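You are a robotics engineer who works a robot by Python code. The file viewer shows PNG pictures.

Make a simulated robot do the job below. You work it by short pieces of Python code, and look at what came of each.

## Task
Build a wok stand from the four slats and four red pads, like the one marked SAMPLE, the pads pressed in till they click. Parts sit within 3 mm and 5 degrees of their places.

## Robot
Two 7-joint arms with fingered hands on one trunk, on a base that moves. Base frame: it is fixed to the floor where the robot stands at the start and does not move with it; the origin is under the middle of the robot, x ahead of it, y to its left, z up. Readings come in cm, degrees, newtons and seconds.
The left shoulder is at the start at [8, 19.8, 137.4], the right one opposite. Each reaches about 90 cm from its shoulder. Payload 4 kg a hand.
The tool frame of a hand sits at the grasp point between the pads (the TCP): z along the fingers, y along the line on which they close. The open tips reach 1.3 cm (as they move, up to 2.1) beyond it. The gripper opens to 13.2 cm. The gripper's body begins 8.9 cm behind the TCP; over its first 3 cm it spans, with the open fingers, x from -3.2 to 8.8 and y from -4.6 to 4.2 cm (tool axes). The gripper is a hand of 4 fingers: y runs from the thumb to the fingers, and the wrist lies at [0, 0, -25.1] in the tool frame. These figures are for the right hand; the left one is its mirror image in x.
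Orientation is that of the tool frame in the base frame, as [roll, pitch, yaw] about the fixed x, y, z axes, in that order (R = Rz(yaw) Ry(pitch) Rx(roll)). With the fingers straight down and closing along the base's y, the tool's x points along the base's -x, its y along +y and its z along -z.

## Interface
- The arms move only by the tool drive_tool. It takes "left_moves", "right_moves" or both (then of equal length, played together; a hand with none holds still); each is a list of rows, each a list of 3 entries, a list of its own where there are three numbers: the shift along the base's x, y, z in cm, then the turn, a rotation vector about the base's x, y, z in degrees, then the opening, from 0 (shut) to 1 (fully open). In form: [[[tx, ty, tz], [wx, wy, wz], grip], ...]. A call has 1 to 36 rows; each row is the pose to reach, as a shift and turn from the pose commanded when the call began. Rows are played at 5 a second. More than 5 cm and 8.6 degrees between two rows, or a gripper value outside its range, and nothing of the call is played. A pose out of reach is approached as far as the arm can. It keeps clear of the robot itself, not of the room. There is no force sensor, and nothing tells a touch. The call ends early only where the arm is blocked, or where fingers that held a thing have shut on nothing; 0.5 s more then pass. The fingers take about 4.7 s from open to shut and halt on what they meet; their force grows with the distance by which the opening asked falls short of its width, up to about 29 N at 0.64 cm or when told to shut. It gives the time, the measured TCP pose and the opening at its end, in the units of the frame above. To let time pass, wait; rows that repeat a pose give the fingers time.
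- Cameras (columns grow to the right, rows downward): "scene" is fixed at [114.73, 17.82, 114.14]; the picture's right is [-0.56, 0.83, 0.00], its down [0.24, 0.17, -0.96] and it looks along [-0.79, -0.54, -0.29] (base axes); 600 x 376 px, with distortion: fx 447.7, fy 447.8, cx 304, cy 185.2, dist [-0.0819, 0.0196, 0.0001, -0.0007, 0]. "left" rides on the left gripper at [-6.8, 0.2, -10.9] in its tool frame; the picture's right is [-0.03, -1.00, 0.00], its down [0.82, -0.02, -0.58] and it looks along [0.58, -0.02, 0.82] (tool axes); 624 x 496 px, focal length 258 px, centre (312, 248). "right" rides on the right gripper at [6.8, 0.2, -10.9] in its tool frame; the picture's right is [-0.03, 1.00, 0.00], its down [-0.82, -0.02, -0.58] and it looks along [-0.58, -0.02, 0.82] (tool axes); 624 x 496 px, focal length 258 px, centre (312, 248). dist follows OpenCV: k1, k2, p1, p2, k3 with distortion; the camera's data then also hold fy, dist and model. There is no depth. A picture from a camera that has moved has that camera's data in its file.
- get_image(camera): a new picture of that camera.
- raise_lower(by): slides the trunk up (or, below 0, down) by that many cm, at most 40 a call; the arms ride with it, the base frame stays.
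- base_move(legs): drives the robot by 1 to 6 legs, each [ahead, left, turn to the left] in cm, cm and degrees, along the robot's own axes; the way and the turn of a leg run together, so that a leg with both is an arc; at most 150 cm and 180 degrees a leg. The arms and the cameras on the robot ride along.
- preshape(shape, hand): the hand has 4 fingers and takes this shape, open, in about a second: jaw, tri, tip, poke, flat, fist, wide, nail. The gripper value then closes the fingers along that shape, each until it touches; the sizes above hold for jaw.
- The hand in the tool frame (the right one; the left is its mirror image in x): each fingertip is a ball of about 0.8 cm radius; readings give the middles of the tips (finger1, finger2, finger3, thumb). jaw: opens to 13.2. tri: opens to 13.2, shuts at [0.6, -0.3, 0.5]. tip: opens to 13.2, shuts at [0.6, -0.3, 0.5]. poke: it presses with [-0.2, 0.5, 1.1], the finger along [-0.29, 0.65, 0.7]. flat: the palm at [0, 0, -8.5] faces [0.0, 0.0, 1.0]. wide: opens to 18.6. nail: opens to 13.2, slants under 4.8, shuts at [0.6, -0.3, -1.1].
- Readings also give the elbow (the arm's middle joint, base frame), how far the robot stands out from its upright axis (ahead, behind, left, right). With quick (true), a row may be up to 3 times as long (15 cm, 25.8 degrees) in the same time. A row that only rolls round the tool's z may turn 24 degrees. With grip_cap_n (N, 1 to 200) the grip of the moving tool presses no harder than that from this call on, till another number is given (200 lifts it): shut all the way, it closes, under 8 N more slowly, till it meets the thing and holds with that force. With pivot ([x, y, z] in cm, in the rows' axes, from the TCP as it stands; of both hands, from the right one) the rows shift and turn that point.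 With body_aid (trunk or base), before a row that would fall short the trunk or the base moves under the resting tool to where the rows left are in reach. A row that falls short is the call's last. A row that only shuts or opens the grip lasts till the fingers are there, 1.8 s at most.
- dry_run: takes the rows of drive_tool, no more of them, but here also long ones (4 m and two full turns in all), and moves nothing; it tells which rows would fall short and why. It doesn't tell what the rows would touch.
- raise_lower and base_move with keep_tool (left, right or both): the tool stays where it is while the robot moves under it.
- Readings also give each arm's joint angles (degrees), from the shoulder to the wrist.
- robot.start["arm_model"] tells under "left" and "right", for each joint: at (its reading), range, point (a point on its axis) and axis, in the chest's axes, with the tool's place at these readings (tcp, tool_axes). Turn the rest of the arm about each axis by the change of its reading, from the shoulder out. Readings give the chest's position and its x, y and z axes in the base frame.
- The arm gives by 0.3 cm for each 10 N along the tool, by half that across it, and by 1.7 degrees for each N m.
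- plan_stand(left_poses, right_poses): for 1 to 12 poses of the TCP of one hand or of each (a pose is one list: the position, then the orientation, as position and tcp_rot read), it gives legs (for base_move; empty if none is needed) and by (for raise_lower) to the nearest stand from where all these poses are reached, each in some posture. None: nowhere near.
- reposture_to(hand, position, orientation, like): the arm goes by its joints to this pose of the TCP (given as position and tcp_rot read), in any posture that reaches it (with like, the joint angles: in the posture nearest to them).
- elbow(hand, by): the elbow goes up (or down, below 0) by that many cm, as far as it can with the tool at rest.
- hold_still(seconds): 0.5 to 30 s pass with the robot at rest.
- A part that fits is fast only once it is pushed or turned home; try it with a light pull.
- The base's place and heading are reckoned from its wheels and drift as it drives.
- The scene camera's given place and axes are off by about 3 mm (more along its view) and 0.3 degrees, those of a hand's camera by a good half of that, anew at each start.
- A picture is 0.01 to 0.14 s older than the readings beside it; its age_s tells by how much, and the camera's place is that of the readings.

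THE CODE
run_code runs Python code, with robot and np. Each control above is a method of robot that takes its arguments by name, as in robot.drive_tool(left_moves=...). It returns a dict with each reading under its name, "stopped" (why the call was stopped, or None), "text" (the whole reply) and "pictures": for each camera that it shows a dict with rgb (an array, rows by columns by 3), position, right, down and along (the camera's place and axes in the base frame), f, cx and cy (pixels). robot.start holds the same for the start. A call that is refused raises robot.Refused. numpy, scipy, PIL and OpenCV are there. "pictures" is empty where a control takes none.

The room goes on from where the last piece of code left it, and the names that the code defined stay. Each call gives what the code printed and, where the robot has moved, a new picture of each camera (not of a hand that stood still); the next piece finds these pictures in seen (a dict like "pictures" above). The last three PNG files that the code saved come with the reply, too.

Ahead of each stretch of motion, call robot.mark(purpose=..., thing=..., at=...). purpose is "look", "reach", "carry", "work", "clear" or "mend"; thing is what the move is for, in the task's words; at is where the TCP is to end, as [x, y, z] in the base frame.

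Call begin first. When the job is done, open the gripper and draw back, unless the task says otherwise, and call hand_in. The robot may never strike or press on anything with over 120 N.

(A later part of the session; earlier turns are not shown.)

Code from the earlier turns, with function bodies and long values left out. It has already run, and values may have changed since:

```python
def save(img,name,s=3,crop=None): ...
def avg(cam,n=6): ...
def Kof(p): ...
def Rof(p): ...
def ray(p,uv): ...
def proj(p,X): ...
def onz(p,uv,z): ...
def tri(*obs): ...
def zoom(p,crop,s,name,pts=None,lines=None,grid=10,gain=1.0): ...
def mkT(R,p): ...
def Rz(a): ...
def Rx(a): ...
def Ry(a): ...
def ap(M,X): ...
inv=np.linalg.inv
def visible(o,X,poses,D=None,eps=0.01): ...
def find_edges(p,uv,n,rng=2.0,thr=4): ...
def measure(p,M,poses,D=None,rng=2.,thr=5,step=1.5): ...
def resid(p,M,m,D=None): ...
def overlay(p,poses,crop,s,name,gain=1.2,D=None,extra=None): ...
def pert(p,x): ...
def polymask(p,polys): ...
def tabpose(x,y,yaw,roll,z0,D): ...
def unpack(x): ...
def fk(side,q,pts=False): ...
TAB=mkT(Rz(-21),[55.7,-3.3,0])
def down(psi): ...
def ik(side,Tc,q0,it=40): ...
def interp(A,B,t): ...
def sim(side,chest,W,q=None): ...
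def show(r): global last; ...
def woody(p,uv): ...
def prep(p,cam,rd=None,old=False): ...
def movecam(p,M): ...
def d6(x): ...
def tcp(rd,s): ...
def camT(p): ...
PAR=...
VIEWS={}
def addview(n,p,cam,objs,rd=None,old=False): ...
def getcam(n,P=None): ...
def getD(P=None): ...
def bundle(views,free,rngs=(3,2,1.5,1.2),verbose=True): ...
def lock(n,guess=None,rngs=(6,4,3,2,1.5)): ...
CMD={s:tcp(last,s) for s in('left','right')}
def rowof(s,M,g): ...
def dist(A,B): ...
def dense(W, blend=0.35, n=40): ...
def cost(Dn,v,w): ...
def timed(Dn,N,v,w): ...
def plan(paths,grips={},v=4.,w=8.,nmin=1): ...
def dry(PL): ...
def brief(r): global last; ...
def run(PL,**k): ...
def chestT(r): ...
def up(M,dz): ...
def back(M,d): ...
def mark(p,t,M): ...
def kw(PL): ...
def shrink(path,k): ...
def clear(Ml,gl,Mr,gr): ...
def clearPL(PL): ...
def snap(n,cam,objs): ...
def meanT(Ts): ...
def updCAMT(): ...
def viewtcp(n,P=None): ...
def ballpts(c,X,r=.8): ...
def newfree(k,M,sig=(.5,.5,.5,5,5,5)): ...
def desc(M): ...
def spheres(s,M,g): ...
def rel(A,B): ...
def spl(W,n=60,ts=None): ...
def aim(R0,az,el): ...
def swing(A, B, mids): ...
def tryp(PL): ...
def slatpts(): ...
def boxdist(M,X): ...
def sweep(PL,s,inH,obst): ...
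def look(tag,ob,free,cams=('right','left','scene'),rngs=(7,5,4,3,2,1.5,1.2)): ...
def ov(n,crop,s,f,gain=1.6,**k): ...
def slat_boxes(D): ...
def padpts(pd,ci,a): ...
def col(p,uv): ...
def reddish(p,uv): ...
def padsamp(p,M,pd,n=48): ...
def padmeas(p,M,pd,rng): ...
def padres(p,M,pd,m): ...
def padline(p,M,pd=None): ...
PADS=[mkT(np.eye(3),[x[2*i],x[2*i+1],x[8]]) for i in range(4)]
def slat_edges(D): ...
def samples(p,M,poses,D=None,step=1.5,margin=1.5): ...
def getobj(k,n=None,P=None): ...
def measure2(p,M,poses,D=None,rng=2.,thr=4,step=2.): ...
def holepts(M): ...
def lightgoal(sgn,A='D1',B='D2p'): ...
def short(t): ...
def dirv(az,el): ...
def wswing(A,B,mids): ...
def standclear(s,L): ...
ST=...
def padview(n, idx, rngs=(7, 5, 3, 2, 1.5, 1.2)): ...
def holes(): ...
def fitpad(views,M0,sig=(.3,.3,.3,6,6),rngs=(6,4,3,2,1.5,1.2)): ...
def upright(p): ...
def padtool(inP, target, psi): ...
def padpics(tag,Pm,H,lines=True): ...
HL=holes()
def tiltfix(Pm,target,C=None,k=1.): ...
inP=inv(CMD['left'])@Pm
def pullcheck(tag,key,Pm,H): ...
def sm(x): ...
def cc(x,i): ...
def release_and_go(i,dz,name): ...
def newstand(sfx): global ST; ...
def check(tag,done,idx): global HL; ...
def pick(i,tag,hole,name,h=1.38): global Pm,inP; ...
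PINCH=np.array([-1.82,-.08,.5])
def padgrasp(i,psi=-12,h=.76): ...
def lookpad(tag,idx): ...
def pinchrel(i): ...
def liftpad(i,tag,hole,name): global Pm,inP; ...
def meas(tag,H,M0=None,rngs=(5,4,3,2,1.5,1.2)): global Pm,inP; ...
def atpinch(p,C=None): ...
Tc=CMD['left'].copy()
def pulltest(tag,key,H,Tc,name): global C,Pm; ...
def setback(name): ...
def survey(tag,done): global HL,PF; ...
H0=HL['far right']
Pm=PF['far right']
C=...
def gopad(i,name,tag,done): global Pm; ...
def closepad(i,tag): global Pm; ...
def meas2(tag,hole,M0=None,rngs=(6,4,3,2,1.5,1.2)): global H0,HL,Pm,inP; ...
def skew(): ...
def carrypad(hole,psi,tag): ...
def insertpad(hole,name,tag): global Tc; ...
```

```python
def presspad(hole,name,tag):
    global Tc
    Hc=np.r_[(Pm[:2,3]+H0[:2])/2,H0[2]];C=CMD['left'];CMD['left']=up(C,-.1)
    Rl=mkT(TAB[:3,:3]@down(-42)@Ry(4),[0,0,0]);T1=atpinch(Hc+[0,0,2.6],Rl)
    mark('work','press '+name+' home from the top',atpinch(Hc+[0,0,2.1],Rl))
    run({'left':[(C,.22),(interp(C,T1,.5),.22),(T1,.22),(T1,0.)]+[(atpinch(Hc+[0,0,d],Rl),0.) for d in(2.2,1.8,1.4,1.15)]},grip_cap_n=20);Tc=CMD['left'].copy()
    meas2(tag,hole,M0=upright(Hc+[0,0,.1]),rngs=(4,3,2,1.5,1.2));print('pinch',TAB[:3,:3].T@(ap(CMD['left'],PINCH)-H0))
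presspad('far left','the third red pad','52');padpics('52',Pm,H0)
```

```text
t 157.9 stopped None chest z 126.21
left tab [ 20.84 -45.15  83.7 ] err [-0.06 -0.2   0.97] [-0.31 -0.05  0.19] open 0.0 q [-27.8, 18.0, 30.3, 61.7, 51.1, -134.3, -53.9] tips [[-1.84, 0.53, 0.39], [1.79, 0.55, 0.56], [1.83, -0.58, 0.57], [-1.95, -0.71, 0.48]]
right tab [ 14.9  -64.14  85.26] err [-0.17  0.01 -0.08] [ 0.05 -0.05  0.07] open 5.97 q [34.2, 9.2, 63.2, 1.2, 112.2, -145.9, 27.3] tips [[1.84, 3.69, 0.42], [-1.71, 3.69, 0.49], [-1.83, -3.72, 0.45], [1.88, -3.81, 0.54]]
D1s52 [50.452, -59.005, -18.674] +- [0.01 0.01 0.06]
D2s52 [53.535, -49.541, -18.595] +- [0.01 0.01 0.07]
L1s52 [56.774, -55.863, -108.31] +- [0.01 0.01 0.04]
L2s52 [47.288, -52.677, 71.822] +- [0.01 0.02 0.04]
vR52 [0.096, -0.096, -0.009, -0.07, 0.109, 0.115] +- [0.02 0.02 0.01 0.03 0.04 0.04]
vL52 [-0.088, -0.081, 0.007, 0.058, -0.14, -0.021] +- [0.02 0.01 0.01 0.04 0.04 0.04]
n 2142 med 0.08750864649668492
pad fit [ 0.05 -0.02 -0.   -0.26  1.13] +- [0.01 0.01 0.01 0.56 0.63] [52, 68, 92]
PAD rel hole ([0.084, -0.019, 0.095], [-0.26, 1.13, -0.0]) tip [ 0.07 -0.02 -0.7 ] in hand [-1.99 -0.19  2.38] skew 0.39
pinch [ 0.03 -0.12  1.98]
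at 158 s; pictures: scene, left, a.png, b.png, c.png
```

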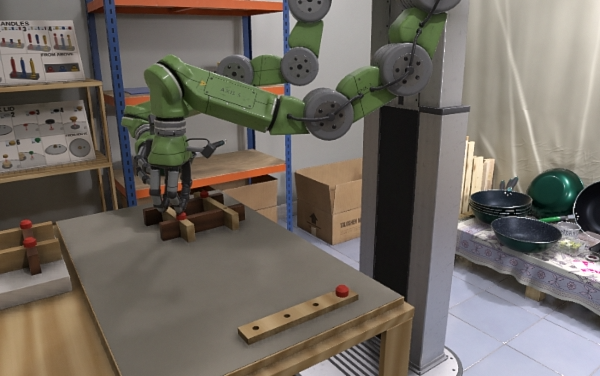

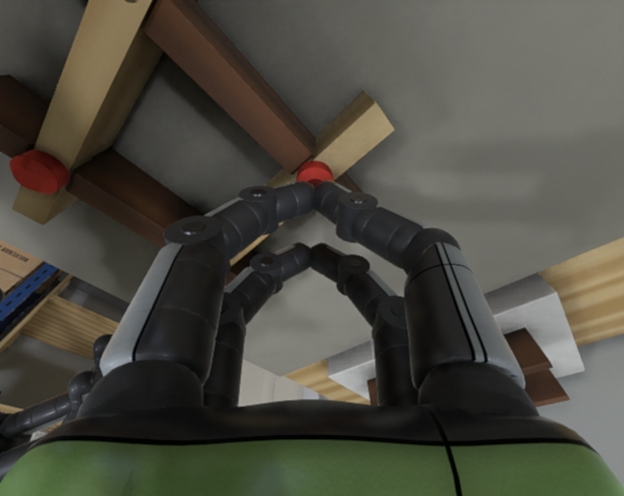

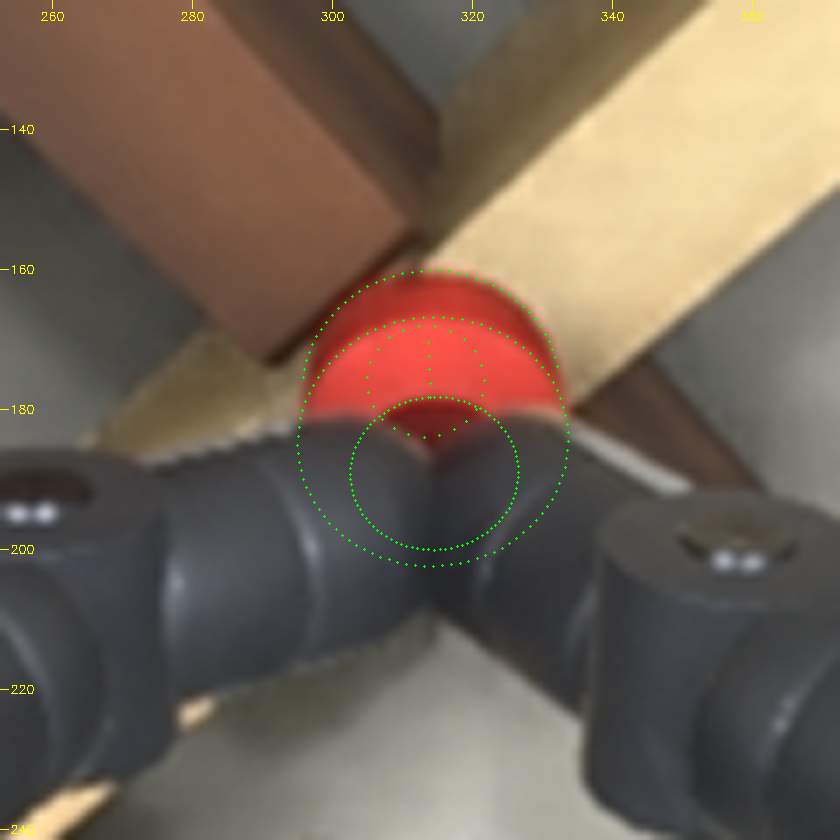

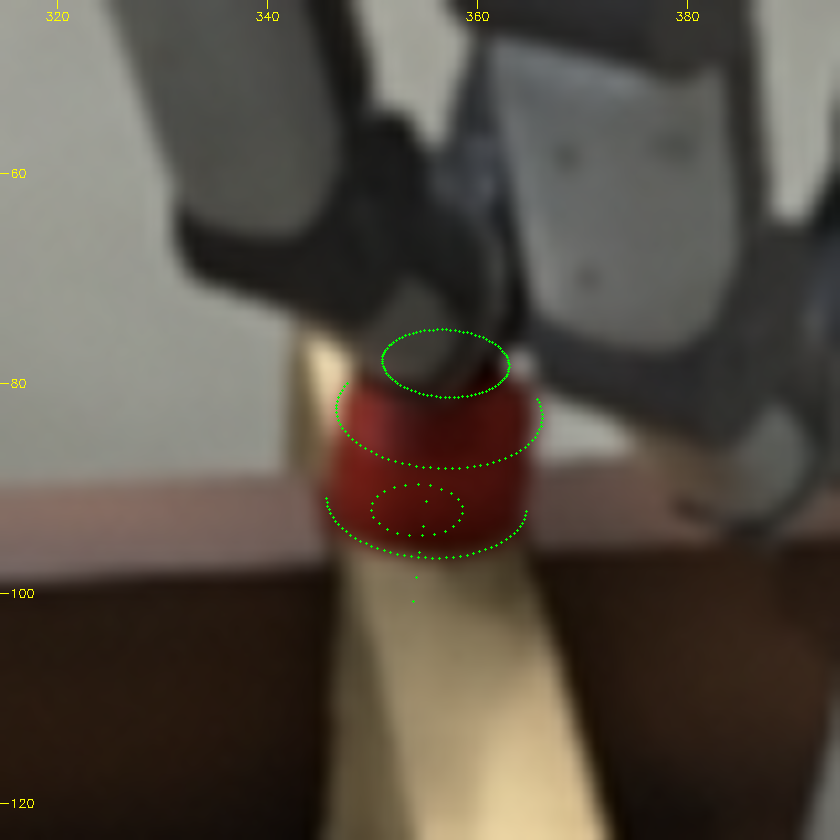

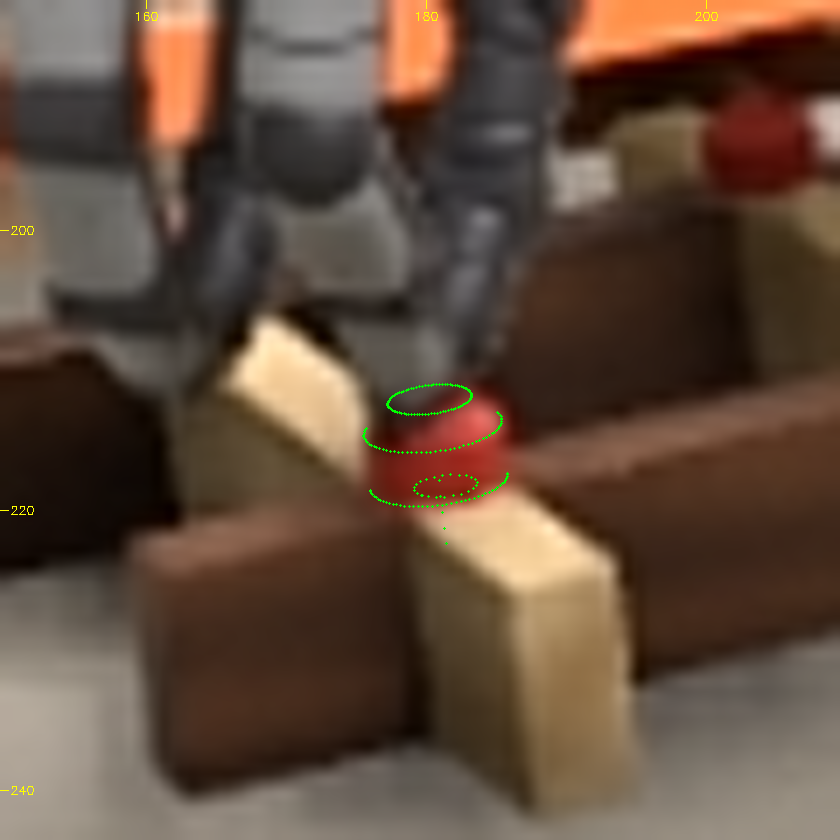

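```python
def pulltest(tag,si,hole,name):
    global C,Pm
    Hc=np.r_[Pm[:2,3],H0[2]];CMD['left']=Tc
    mark('work','try '+name+' with a light pull',atpinch(Hc+[0,0,1.2]))
    run({'left':[(atpinch(Hc+[0,0,2.35]),0.),(atpinch(Hc+[0,0,2.35]),.22)]+[(atpinch(Hc+[0,0,d]),.22) for d in(1.6,1.0,.8)]+[(atpinch(Hc+[0,0,.8]),0.)]},grip_cap_n=10)
    meas2(tag,hole,M0=Pm,rngs=(4,3,2,1.5,1.2));print('pinch',TAB[:3,:3].T@(ap(CMD['left'],PINCH)-H0))
    C=CMD['left'];run({'left':[(up(C,.2),0.),(up(C,.45),0.)]})
    P2=pullcheck(tag+'b',ST[si],Pm,H0)
    zoom(VIEWS['S'+tag][0],(130,180,260,250),8,'a.png',gain=1.6);zoom(VIEWS['S'+tag+'b'][0],(130,180,260,250),8,'b.png',gain=1.6)
pulltest('53',2,'far left','the third pad')
```

```text
t 161.6 stopped None chest z 126.17
left tab [ 20.73 -44.98  82.59] err [-0.13  0.03  0.21] [-0.4  -0.09  0.19] open 1.05 q [-27.8, 17.3, 29.4, 62.3, 49.6, -132.1, -55.5] tips [[-1.77, 1.41, 0.54], [1.83, 0.43, 0.36], [1.8, -0.7, 0.41], [-1.95, -1.57, 0.45]]
right tab [ 15.04 -64.23  85.09] err [ 0.07 -0.2  -0.3 ] [-0.01  0.17  0.06] open 5.97 q [34.3, 8.9, 63.8, 1.1, 112.4, -146.0, 27.4] tips [[1.84, 3.69, 0.42], [-1.71, 3.69, 0.49], [-1.83, -3.72, 0.45], [1.88, -3.81, 0.54]]
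D1s53 [50.464, -59.016, -18.551] +- [0.01 0.01 0.07]
D2s53 [53.633, -49.406, -18.494] +- [0.01 0.01 0.06]
L1s53 [56.784, -55.851, -108.423] +- [0.01 0.01 0.05]
L2s53 [47.319, -52.673, 71.623] +- [0.01 0.02 0.04]
vR53 [0.07, -0.12, 0.018, -0.027, 0.073, -0.003] +- [0.02 0.02 0.01 0.03 0.04 0.04]
vL53 [-0.177, -0.069, 0.128, -0.007, -0.254, -0.013] +- [0.02 0.01 0.01 0.04 0.04 0.04]
n 2002 med 0.1156315591990819
pad fit [ 0.01  0.02 -0.02  0.16 -2.19] +- [0.01 0.   0.01 0.48 0.61] [101, 52, 45]
PAD rel hole ([0.13, 0.002, 0.07], [-0.1, -1.05, 0.0]) tip [ 0.14  0.   -0.73] in hand [-1.84 -0.16  1.22] skew 0.12
pinch [ 0.05 -0.03  0.79]
t 162.5 stopped None chest z 126.17
left tab [ 20.76 -44.89  82.96] err [-0.03  0.1   0.13] [ 0.05 -0.29  0.15] open 1.04 q [-27.8, 17.1, 30.1, 62.4, 50.2, -133.1, -54.8] tips [[-1.77, 1.41, 0.54], [1.83, 0.43, 0.36], [1.8, -0.7, 0.41], [-1.95, -1.57, 0.45]]
right tab [ 15.03 -64.22  85.1 ] err [-0.05 -0.1  -0.23] [ 0.04  0.12 -0.02] open 5.97 q [34.3, 8.8, 63.8, 1.1, 112.4, -146.1, 27.4] tips [[1.84, 3.69, 0.42], [-1.71, 3.69, 0.49], [-1.83, -3.72, 0.45], [1.88, -3.81, 0.54]]
L1x53b [-0.15, 0.033, -0.353, -0.634, -1.485, -0.082] +- [0.01 0.01 0.01 0.14 0.09 0.04]
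vR53b [0.104, 0.022, -0.023, 0.162, -0.022, 0.218] +- [0.02 0.02 0.01 0.03 0.04 0.03]
vL53b [0.051, -0.043, -0.02, -0.023, -0.173, 0.019] +- [0.01 0.01 0.01 0.04 0.03 0.03]
n 2082 med 0.13946612098365765
pad fit [ 0.01  0.05 -0.04  1.73  0.53] +- [0.01 0.   0.01 0.49 0.55] [102, 52, 42]
hole rose [0.01 0.1  0.48] pad ([0.137, 0.076, 0.473], [1.63, -0.52, 0.01]) in hand ([-1.827, -0.167, 1.313], [-175.31, -2.68, -42.16])
at 162 s; pictures: scene, left, a.png, b.png
```

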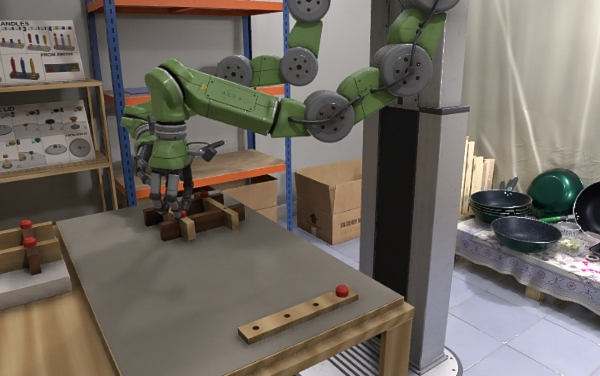

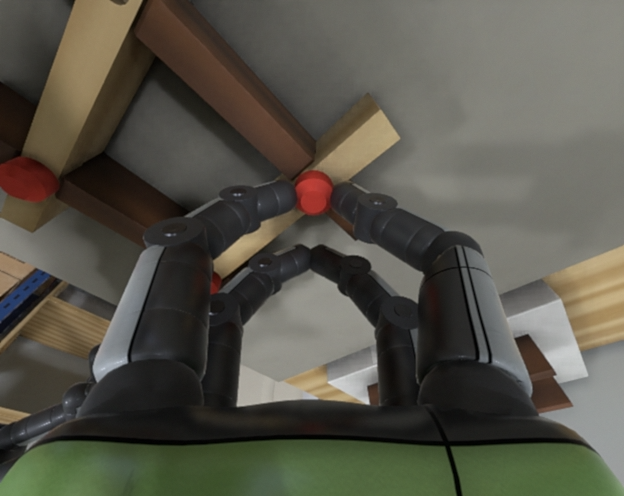

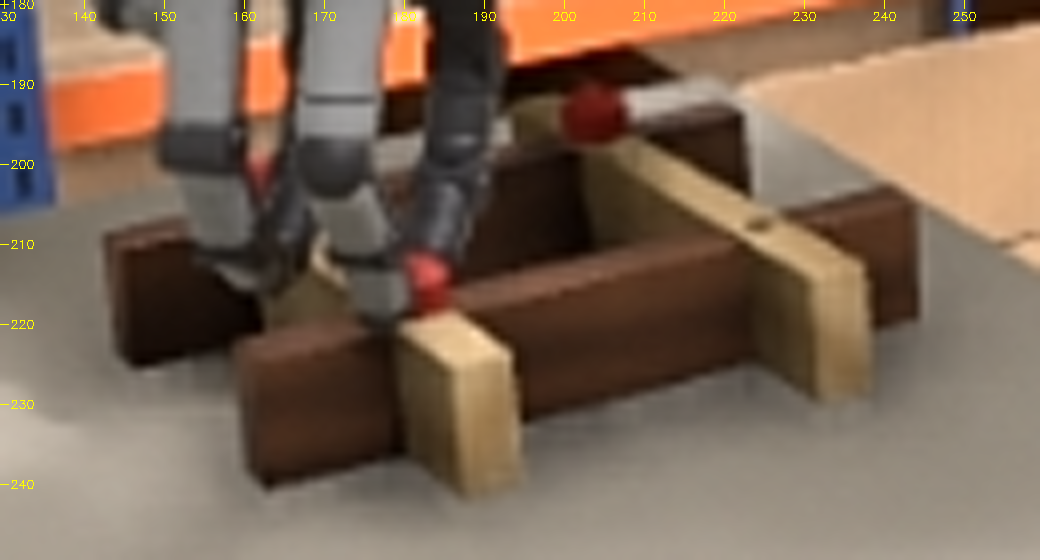

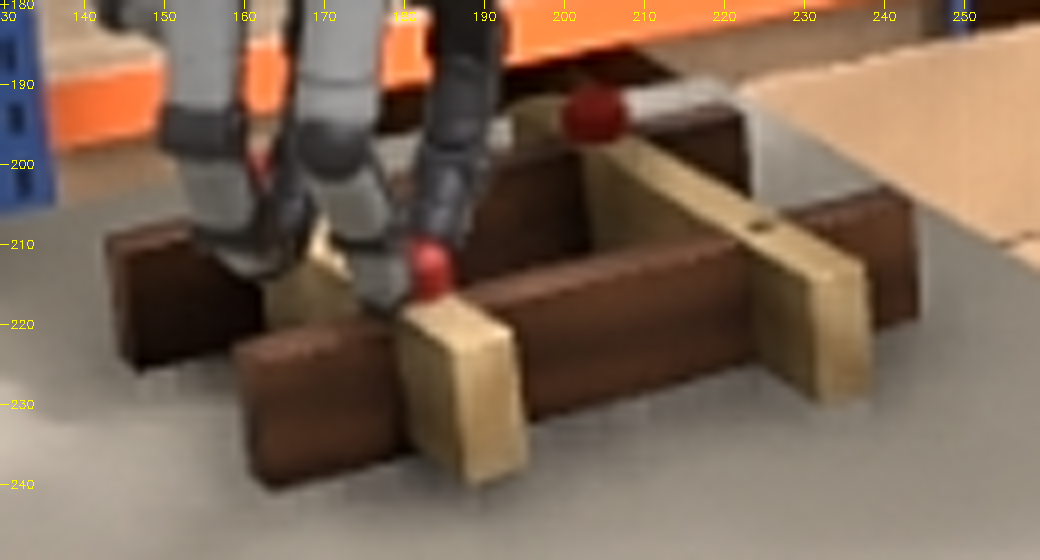

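```python
import inspect
setback('the third red pad')
gopad(3,'the fourth red pad','54',['far right','near right','far left'])
print(skew())
```

```text
t 164.7 stopped None chest z 126.17
left tab [ 20.82 -44.93  84.76] err [-0.01 -0.04  0.08] [ 0.07 -0.1   0.19] open 2.98 q [-27.8, 16.8, 33.2, 61.7, 52.9, -136.9, -52.1] tips [[-1.9, 2.37, 0.47], [1.81, 2.33, 0.49], [1.86, -2.34, 0.51], [-1.91, -2.28, 0.54]]
right tab [ 15.02 -64.22  85.1 ] err [-0.04 -0.01 -0.22] [-0.2   0.01  0.13] open 5.97 q [34.3, 8.9, 63.8, 1.1, 112.4, -146.1, 27.4] tips [[1.84, 3.69, 0.42], [-1.71, 3.69, 0.49], [-1.83, -3.72, 0.45], [1.88, -3.81, 0.54]]
every row is in reach [ 2.3  2.9  3.2  4.7  7.9 11.4 14.7 17.7 21.  24.5 26.7 27.7]
t 168.2 stopped None chest z 126.22
left tab [10.5  -5.84 82.09] err [-0.01 -0.08  0.23] [ 0.5   0.03 -0.07] open 3.32 q [24.2, -15.8, 46.3, 84.6, 60.0, -144.3, -68.0] tips [[-1.89, 2.54, 0.42], [1.78, 2.51, 0.47], [1.85, -2.5, 0.53], [-1.91, -2.47, 0.48]]
right tab [ 15.09 -64.15  85.35] err [0.05 0.03 0.03] [-0.2   0.01  0.13] open 5.97 q [34.3, 9.1, 63.5, 1.1, 112.4, -146.0, 27.4] tips [[1.84, 3.69, 0.42], [-1.71, 3.69, 0.49], [-1.83, -3.72, 0.45], [1.88, -3.81, 0.54]]
D1s54 [50.484, -58.922, -18.287] +- [0.01 0.02 0.08]
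D2s54 [53.626, -49.439, -18.124] +- [0.01 0.02 0.1 ]
L1s54 [56.757, -55.736, -108.429] +- [0.01 0.02 0.05]
L2s54 [47.321, -52.621, 71.604] +- [0.01 0.02 0.06]
vR54 [0.035, -0.042, -0.061, -0.071, 0.067, 0.07] +- [0.02 0.02 0.02 0.03 0.04 0.04]
n 1032 med 0.10753189621286444
pad fit [-0.04  0.08  0.07  0.37  0.23] +- [0.01 0.02 0.01 0.86 0.84] [104, 98]
far right ([-0.047, 0.081, 0.071], [0.37, 0.23, 0.0])
pad fit [-0.02  0.14  0.08 -0.82 -0.74] +- [0.01 0.02 0.02 0.88 0.89] [104, 98]
near right ([-0.012, 0.123, 0.081], [-0.82, -0.74, 0.01])
pad fit [ 0.05  0.05  0.08 -1.76  0.46] +- [0.01 0.02 0.01 0.79 0.95] [100, 102]
far left ([0.042, 0.021, 0.085], [-1.76, 0.46, -0.01])
L54 [-0.14 -0.01 -0.05  0.02 -0.04 -0.01] med 0.11279447048623645 120
([-2.078, -0.222, 3.324], [-177.74, -4.12, -33.21])
[-0.01 -0.16  2.83]
t 169.3 stopped None chest z 126.13
left tab [10.54 -5.58 79.98] err [0.12 0.15 0.12] [ 0.11 -0.19 -0.08] open 3.32 q [24.7, -13.5, 40.0, 86.9, 57.3, -140.3, -71.5] tips [[-1.89, 2.54, 0.42], [1.78, 2.51, 0.47], [1.85, -2.5, 0.53], [-1.91, -2.47, 0.48]]
right tab [ 15.09 -64.15  85.34] err [ 0.03 -0.15 -0.01] [-0.06  0.04  0.11] open 5.97 q [34.3, 8.9, 63.8, 1.1, 112.6, -146.3, 27.7] tips [[1.84, 3.69, 0.42], [-1.71, 3.69, 0.49], [-1.83, -3.72, 0.45], [1.88, -3.81, 0.54]]
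L54a [-0.18 -0.04 -0.03  0.03 -0.03 -0.01] med 0.12252820575214338 119
pinch rel pad base [ 0.03 -0.05  0.81]
-0.21
at 169 s; pictures: scene, left
```

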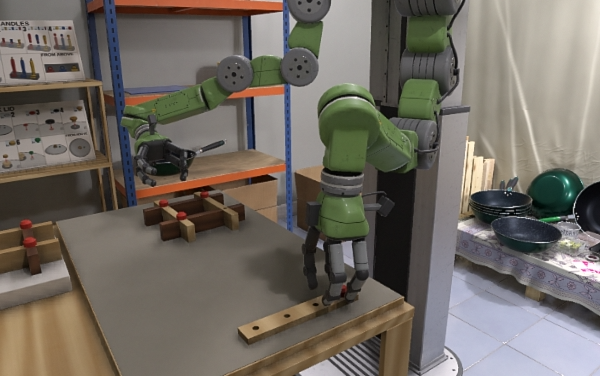

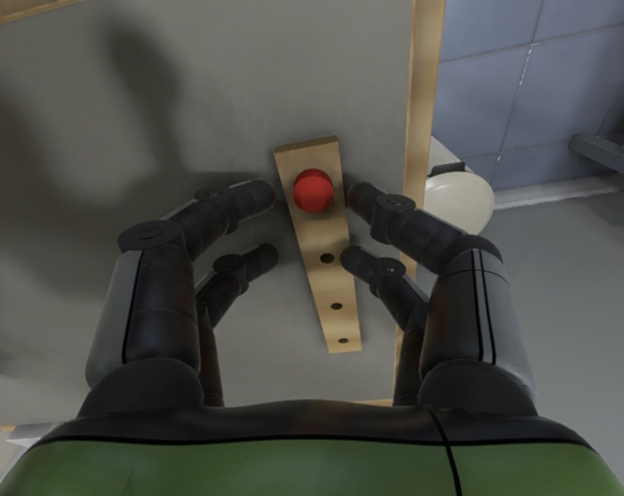

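```python
closepad(3,'55')
liftpad(3,'56','near left','the fourth red pad')
```

```text
t 171.4 stopped None chest z 126.13
left tab [10.54 -5.61 79.95] err [0.1  0.19 0.05] [-0.03  0.01  0.09] open 1.11 q [24.7, -13.5, 39.9, 86.9, 57.3, -140.2, -71.5] tips [[-1.81, 1.58, 0.62], [1.86, 0.63, 0.37], [1.77, -0.52, 0.39], [-1.95, -1.48, 0.38]]
right tab [ 15.09 -64.17  85.35] err [ 0.02 -0.16 -0.  ] [-0.06  0.04  0.11] open 5.97 q [34.3, 8.9, 63.8, 1.1, 112.6, -146.3, 27.7] tips [[1.84, 3.69, 0.42], [-1.71, 3.69, 0.49], [-1.83, -3.72, 0.45], [1.88, -3.81, 0.54]]
pad fit [-0.03 -0.14  0.15  6.28 -1.34] +- [0.02 0.01 0.04 0.64 0.49] [100]
([0.063, 0.112, 0.136], [6.28, -1.34, -0.07]) [-1.92 -0.07  1.15]
t 172.8 stopped None chest z 126.13
left tab [10.53 -5.62 84.16] err [-0.04  0.05  0.08] [-0.23  0.44 -0.12] open 1.1 q [24.9, -16.3, 50.9, 83.2, 65.9, -150.8, -63.0] tips [[-1.8, 1.55, 0.51], [1.86, 0.63, 0.37], [1.77, -0.52, 0.39], [-1.89, -1.39, 0.37]]
right tab [ 15.08 -64.16  85.34] err [ 0.02 -0.15 -0.01] [-0.06  0.04  0.11] open 5.97 q [34.3, 8.9, 63.8, 1.1, 112.6, -146.3, 27.7] tips [[1.84, 3.69, 0.42], [-1.71, 3.69, 0.49], [-1.83, -3.72, 0.45], [1.88, -3.81, 0.54]]
pad fit [ 0.02  0.01 -0.03 -1.54  0.61] +- [0.02 0.01 0.04 0.53 0.48] [101]
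([8.807, -5.146, 82.731], [4.34, -0.49, 0.04]) [-1.91 -0.06  1.18]
at 173 s; pictures: scene, left, a.png
```

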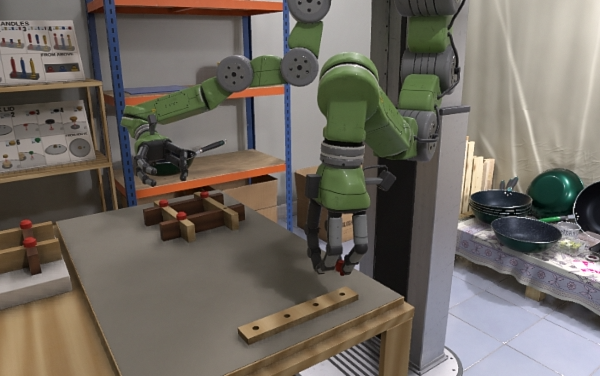

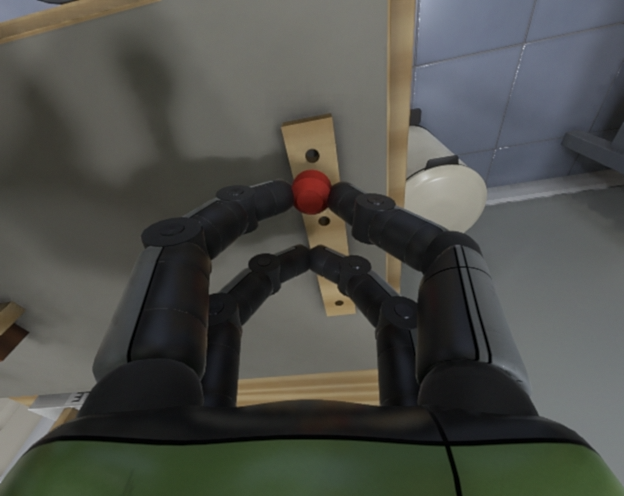

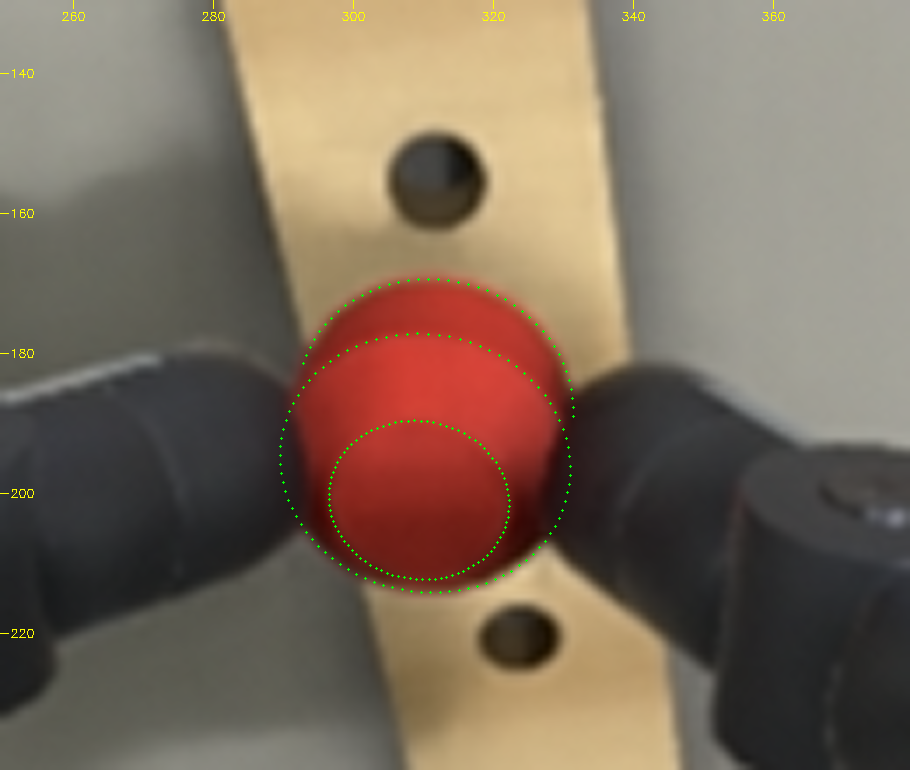

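```python
print({k:np.round(ap(inv(TAB),v),2) for k,v in HL.items()})
carrypad('near left',-42,'57')
```

```text
{'near right': array([ 10.09, -54.21,  80.95]), 'near left': array([  9.49, -44.26,  80.95]), 'far right': array([ 20.06, -53.64,  80.95]), 'far left': array([ 19.5 , -43.7 ,  80.95])}
clear [49.3 46.1 41.9 37.8 33.7 29.7 25.6 21.6 17.6 13.7 11.8 11.7 11.6]
every row is in reach
t 176.4 stopped None chest z 126.0
left tab [ 10.77 -45.51  83.89] err [-0.1  -0.05  0.18] [-0.03  0.02  0.18] open 1.11 q [-32.1, -8.7, 53.0, 69.1, 59.1, -139.3, -44.3] tips [[-1.78, 1.51, 0.49], [1.86, 0.63, 0.37], [1.77, -0.52, 0.39], [-1.89, -1.39, 0.37]]
right tab [ 15.09 -64.21  85.33] err [ 0.01 -0.2  -0.02] [-0.06  0.04  0.11] open 5.97 q [34.2, 8.9, 63.8, 1.1, 112.5, -146.2, 27.6] tips [[1.84, 3.69, 0.42], [-1.71, 3.69, 0.49], [-1.83, -3.72, 0.45], [1.88, -3.81, 0.54]]
D1s57 [50.446, -58.956, -18.24] +- [0.01 0.01 0.06]
D2s57 [53.568, -49.495, -18.178] +- [0.01 0.01 0.06]
L1s57 [56.72, -55.793, -108.435] +- [0.01 0.01 0.04]
L2s57 [47.282, -52.658, 71.695] +- [0.01 0.01 0.05]
vR57 [0.043, -0.056, -0.014, -0.102, -0.069, -0.013] +- [0.02 0.02 0.01 0.03 0.04 0.04]
vL57 [0.063, 0.014, 0.079, -0.007, -0.015, 0.113] +- [0.02 0.01 0.01 0.03 0.04 0.04]
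n 1700 med 0.11470755043314791
pad fit [-0.04  0.02  0.09 -0.28 -0.59] +- [0.01 0.01 0.03 0.62 0.56] [99, 41]
PAD rel hole ([-0.079, -0.026, 1.471], [-0.26, -0.75, -30.04]) tip [-0.07 -0.03  0.67] in hand [-1.93 -0.07  1.09] skew -0.16
at 176 s; pictures: scene, left, a.png, b.png, c.png
```

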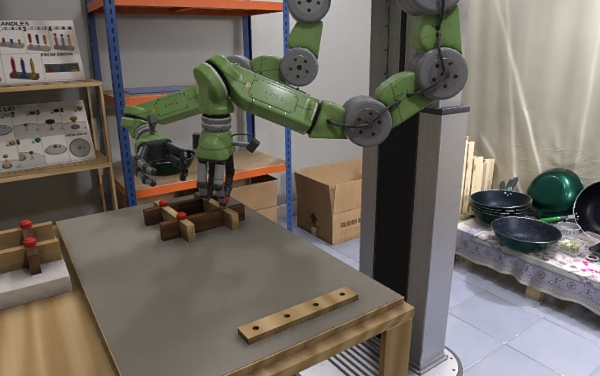

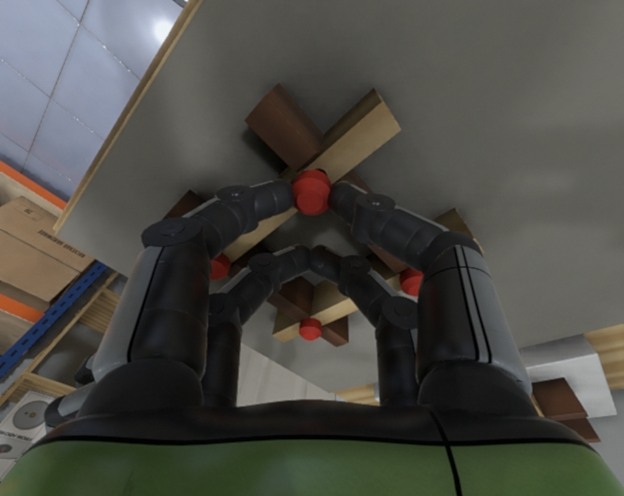

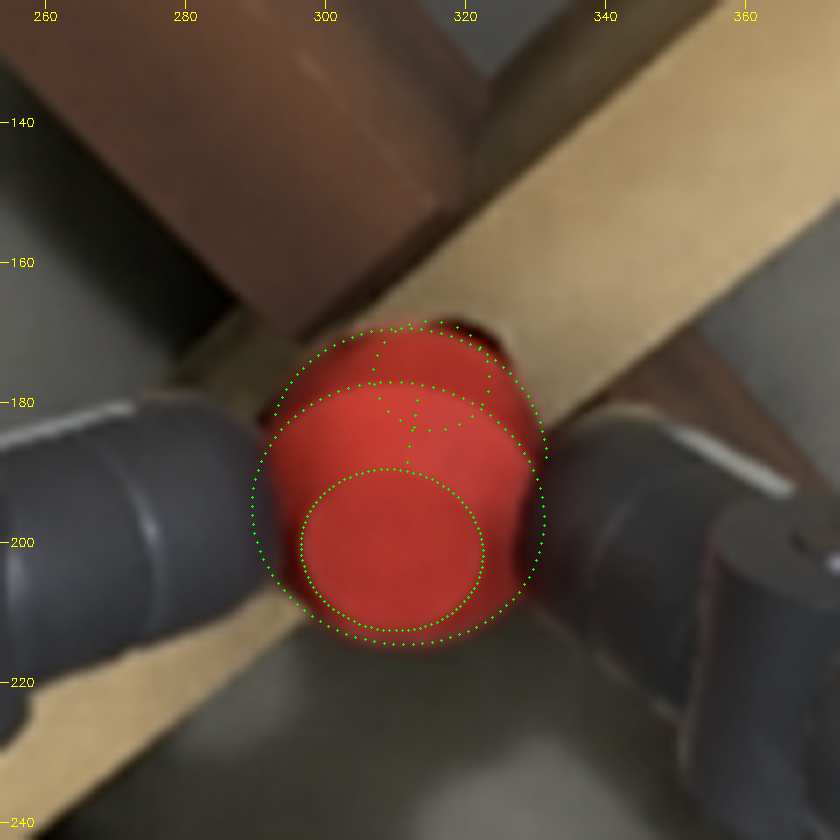

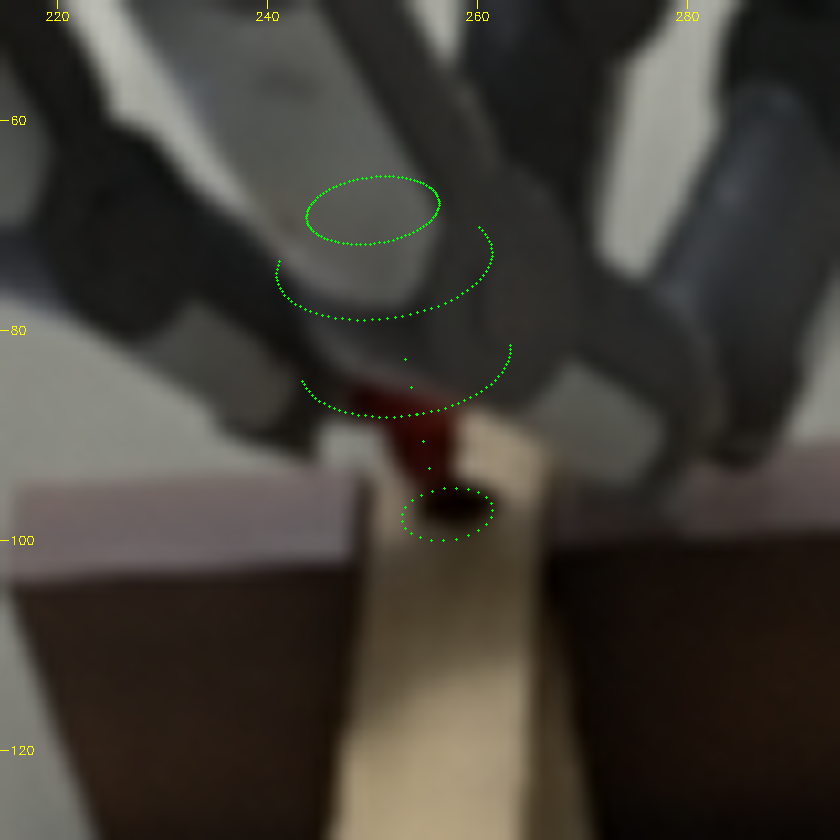

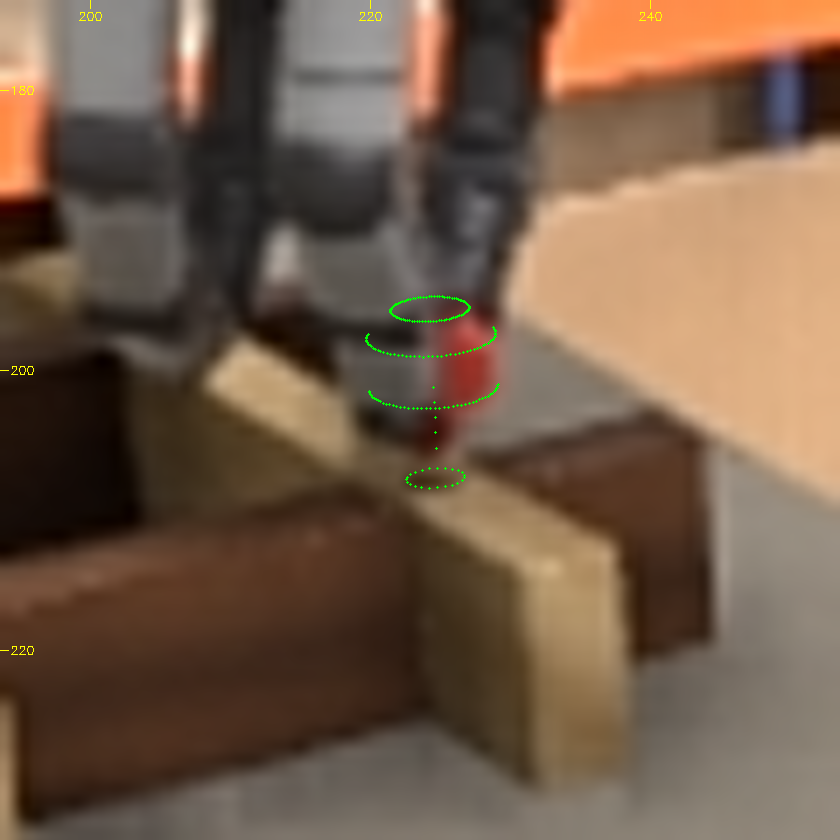

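```python
insertpad('near left','the fourth red pad','58')
padpics('58',Pm,H0)
```

```text
t 177.9 stopped None chest z 125.99
left tab [ 10.93 -45.47  82.57] err [ 0.06 -0.04  0.24] [0.19 0.18 0.03] open 1.07 q [-32.0, -7.9, 50.5, 69.3, 57.2, -136.6, -46.5] tips [[-1.76, 1.37, 0.44], [1.86, 0.63, 0.37], [1.77, -0.52, 0.39], [-1.94, -1.57, 0.53]]
right tab [ 15.14 -64.26  85.17] err [ 0.08 -0.17 -0.16] [-0.09  0.08  0.07] open 5.97 q [34.2, 9.0, 63.7, 1.1, 112.5, -146.1, 27.6] tips [[1.84, 3.69, 0.42], [-1.71, 3.69, 0.49], [-1.83, -3.72, 0.45], [1.88, -3.81, 0.54]]
D1s58 [50.454, -58.961, -18.279] +- [0.01 0.01 0.06]
D2s58 [53.55, -49.555, -18.278] +- [0.01 0.01 0.06]
L1s58 [56.733, -55.801, -108.419] +- [0.01 0.01 0.05]
L2s58 [47.294, -52.666, 71.769] +- [0.01 0.02 0.05]
vR58 [0.041, -0.06, -0.003, -0.069, -0.052, 0.02] +- [0.02 0.02 0.01 0.03 0.04 0.04]
vL58 [-0.049, -0.09, 0.009, -0.051, -0.046, 0.079] +- [0.02 0.01 0.01 0.03 0.04 0.04]
n 1683 med 0.1245689847268324
pad fit [ 0.22  0.19 -0.01 -3.7   4.86] +- [0.01 0.01 0.03 0.64 0.7 ] [101, 39]
PAD rel hole ([0.144, 0.135, 0.196], [-3.71, 4.86, -0.16]) tip [ 0.08  0.08 -0.6 ] in hand [-1.95 -0.18  1.09] skew -0.05
at 178 s; pictures: scene, left, a.png, b.png, c.png
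```

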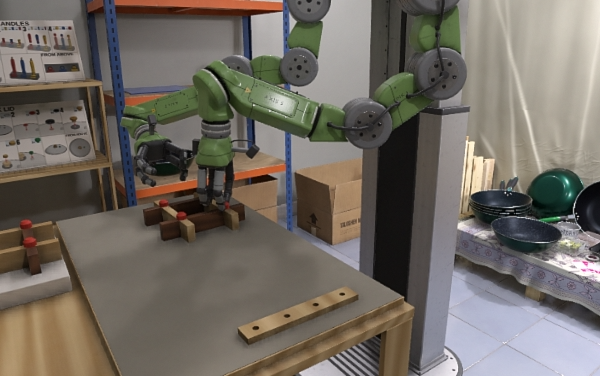

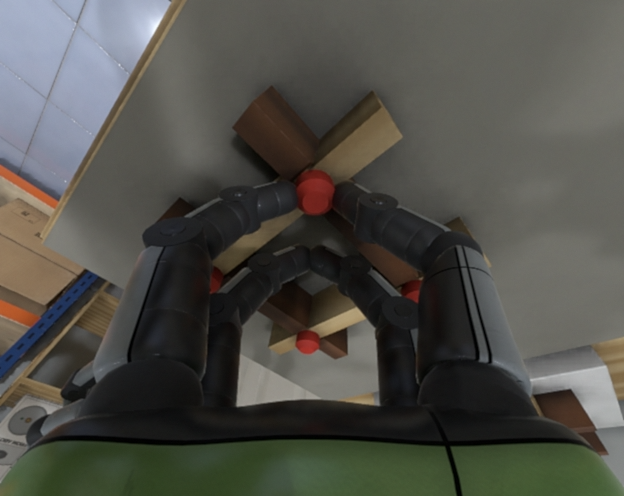

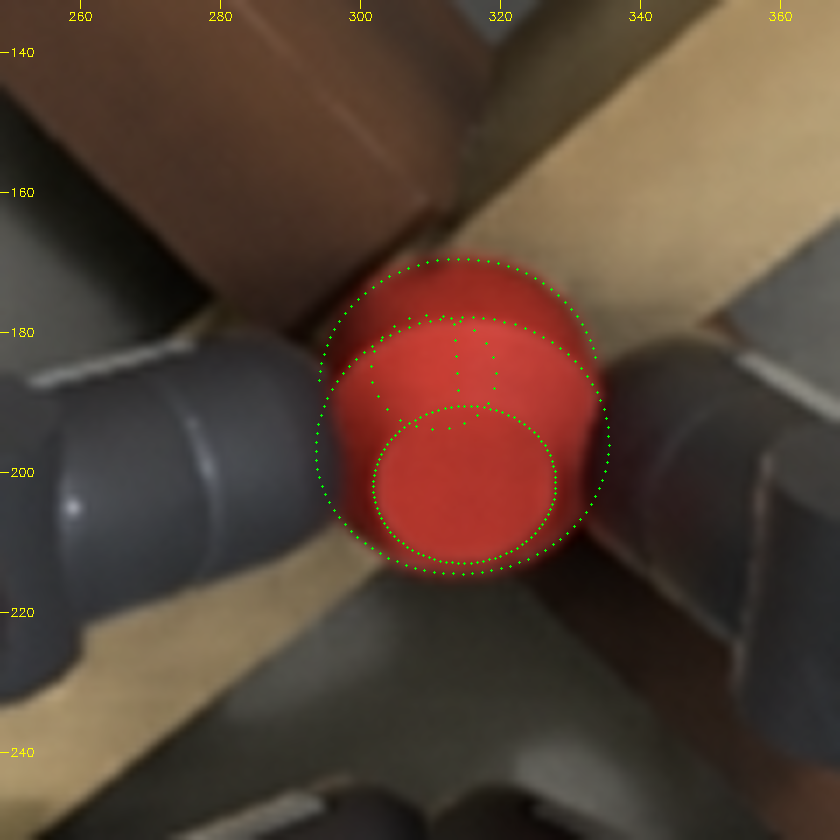

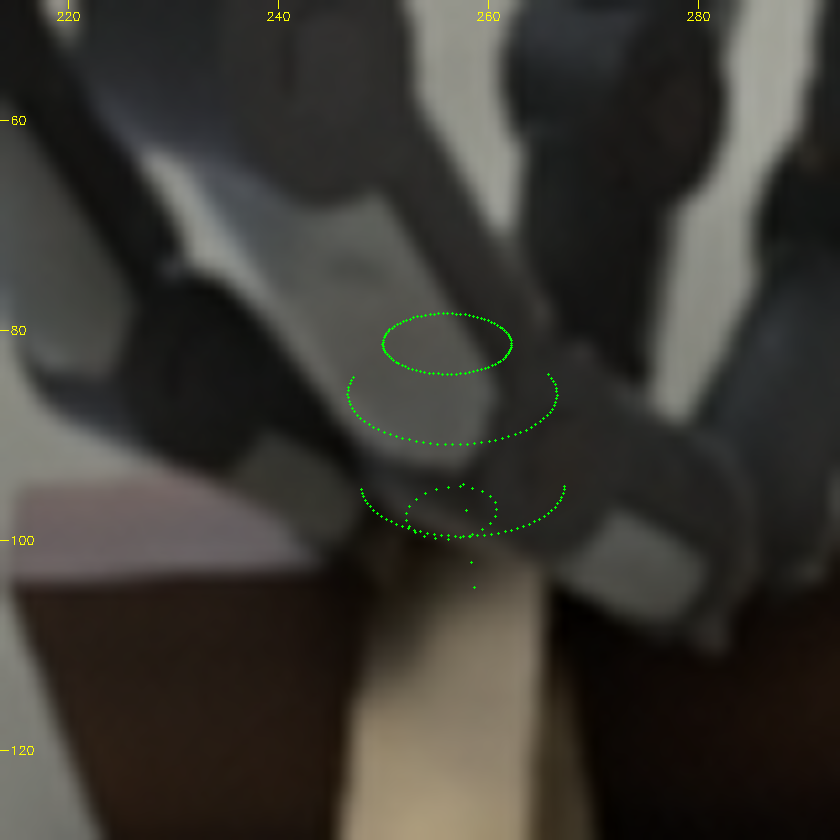

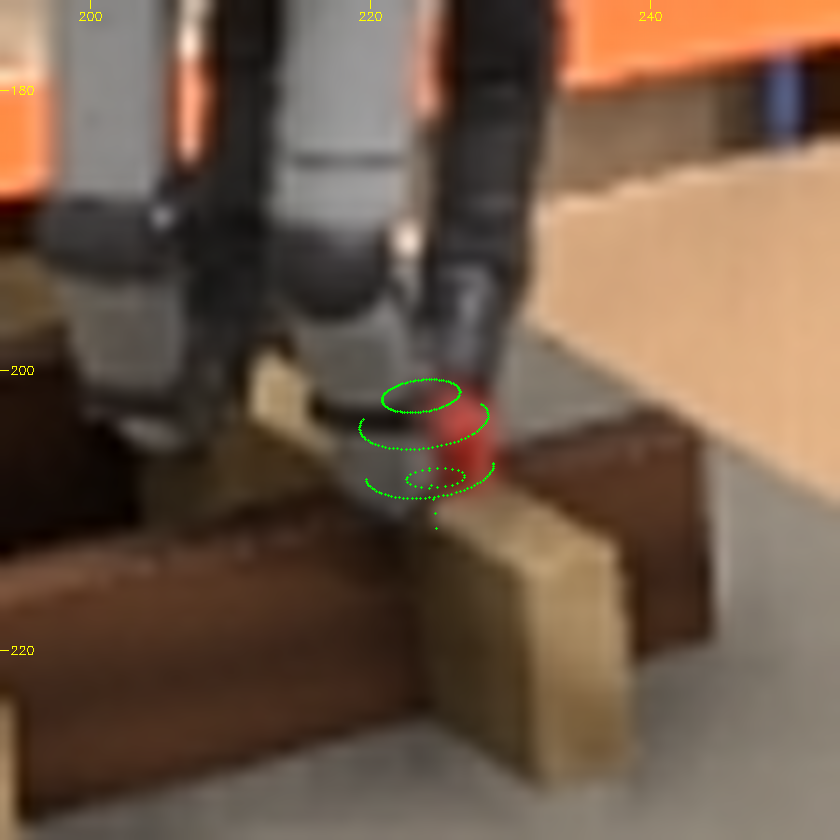

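```python
presspad('near left','the fourth red pad','59')
padpics('59',Pm,H0)
```

```text
t 181.0 stopped None chest z 126.09
left tab [ 10.67 -45.65  83.65] err [-0.23 -0.13  0.92] [0.13 0.18 0.09] open 0.02 q [-34.9, -7.3, 52.7, 67.5, 54.8, -140.3, -42.7] tips [[-1.78, 0.42, 0.43], [1.86, 0.56, 0.57], [1.8, -0.63, 0.59], [-1.93, -0.83, 0.52]]
right tab [ 14.9  -64.17  85.33] err [-0.16  0.02  0.02] [-0.05 -0.04  0.12] open 5.97 q [34.2, 9.2, 63.3, 1.2, 112.4, -146.0, 27.5] tips [[1.84, 3.69, 0.42], [-1.71, 3.69, 0.49], [-1.83, -3.72, 0.45], [1.88, -3.81, 0.54]]
D1s59 [50.478, -58.931, -18.281] +- [0.01 0.01 0.06]
D2s59 [53.588, -49.489, -18.184] +- [0.01 0.01 0.06]
L1s59 [56.758, -55.76, -108.395] +- [0.01 0.01 0.04]
L2s59 [47.296, -52.644, 71.676] +- [0.01 0.01 0.05]
vR59 [0.078, -0.013, 0.033, -0.149, 0.067, 0.091] +- [0.02 0.02 0.01 0.03 0.03 0.04]
vL59 [-0.06, -0.055, -0.115, -0.066, -0.013, 0.05] +- [0.02 0.01 0.01 0.03 0.04 0.04]
n 1718 med 0.10425027013557225
pad fit [ 0.05  0.08 -0.04  0.03  0.98] +- [0.01 0.01 0.02 0.62 0.69] [52, 14, 81]
PAD rel hole ([0.112, 0.15, 0.056], [0.03, 0.98, 0.0]) tip [ 0.1   0.15 -0.74] in hand [-1.98 -0.3   2.44] skew -0.13
pinch [-0.02 -0.03  2.01]
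at 181 s; pictures: scene, left, a.png, b.png, c.png
```

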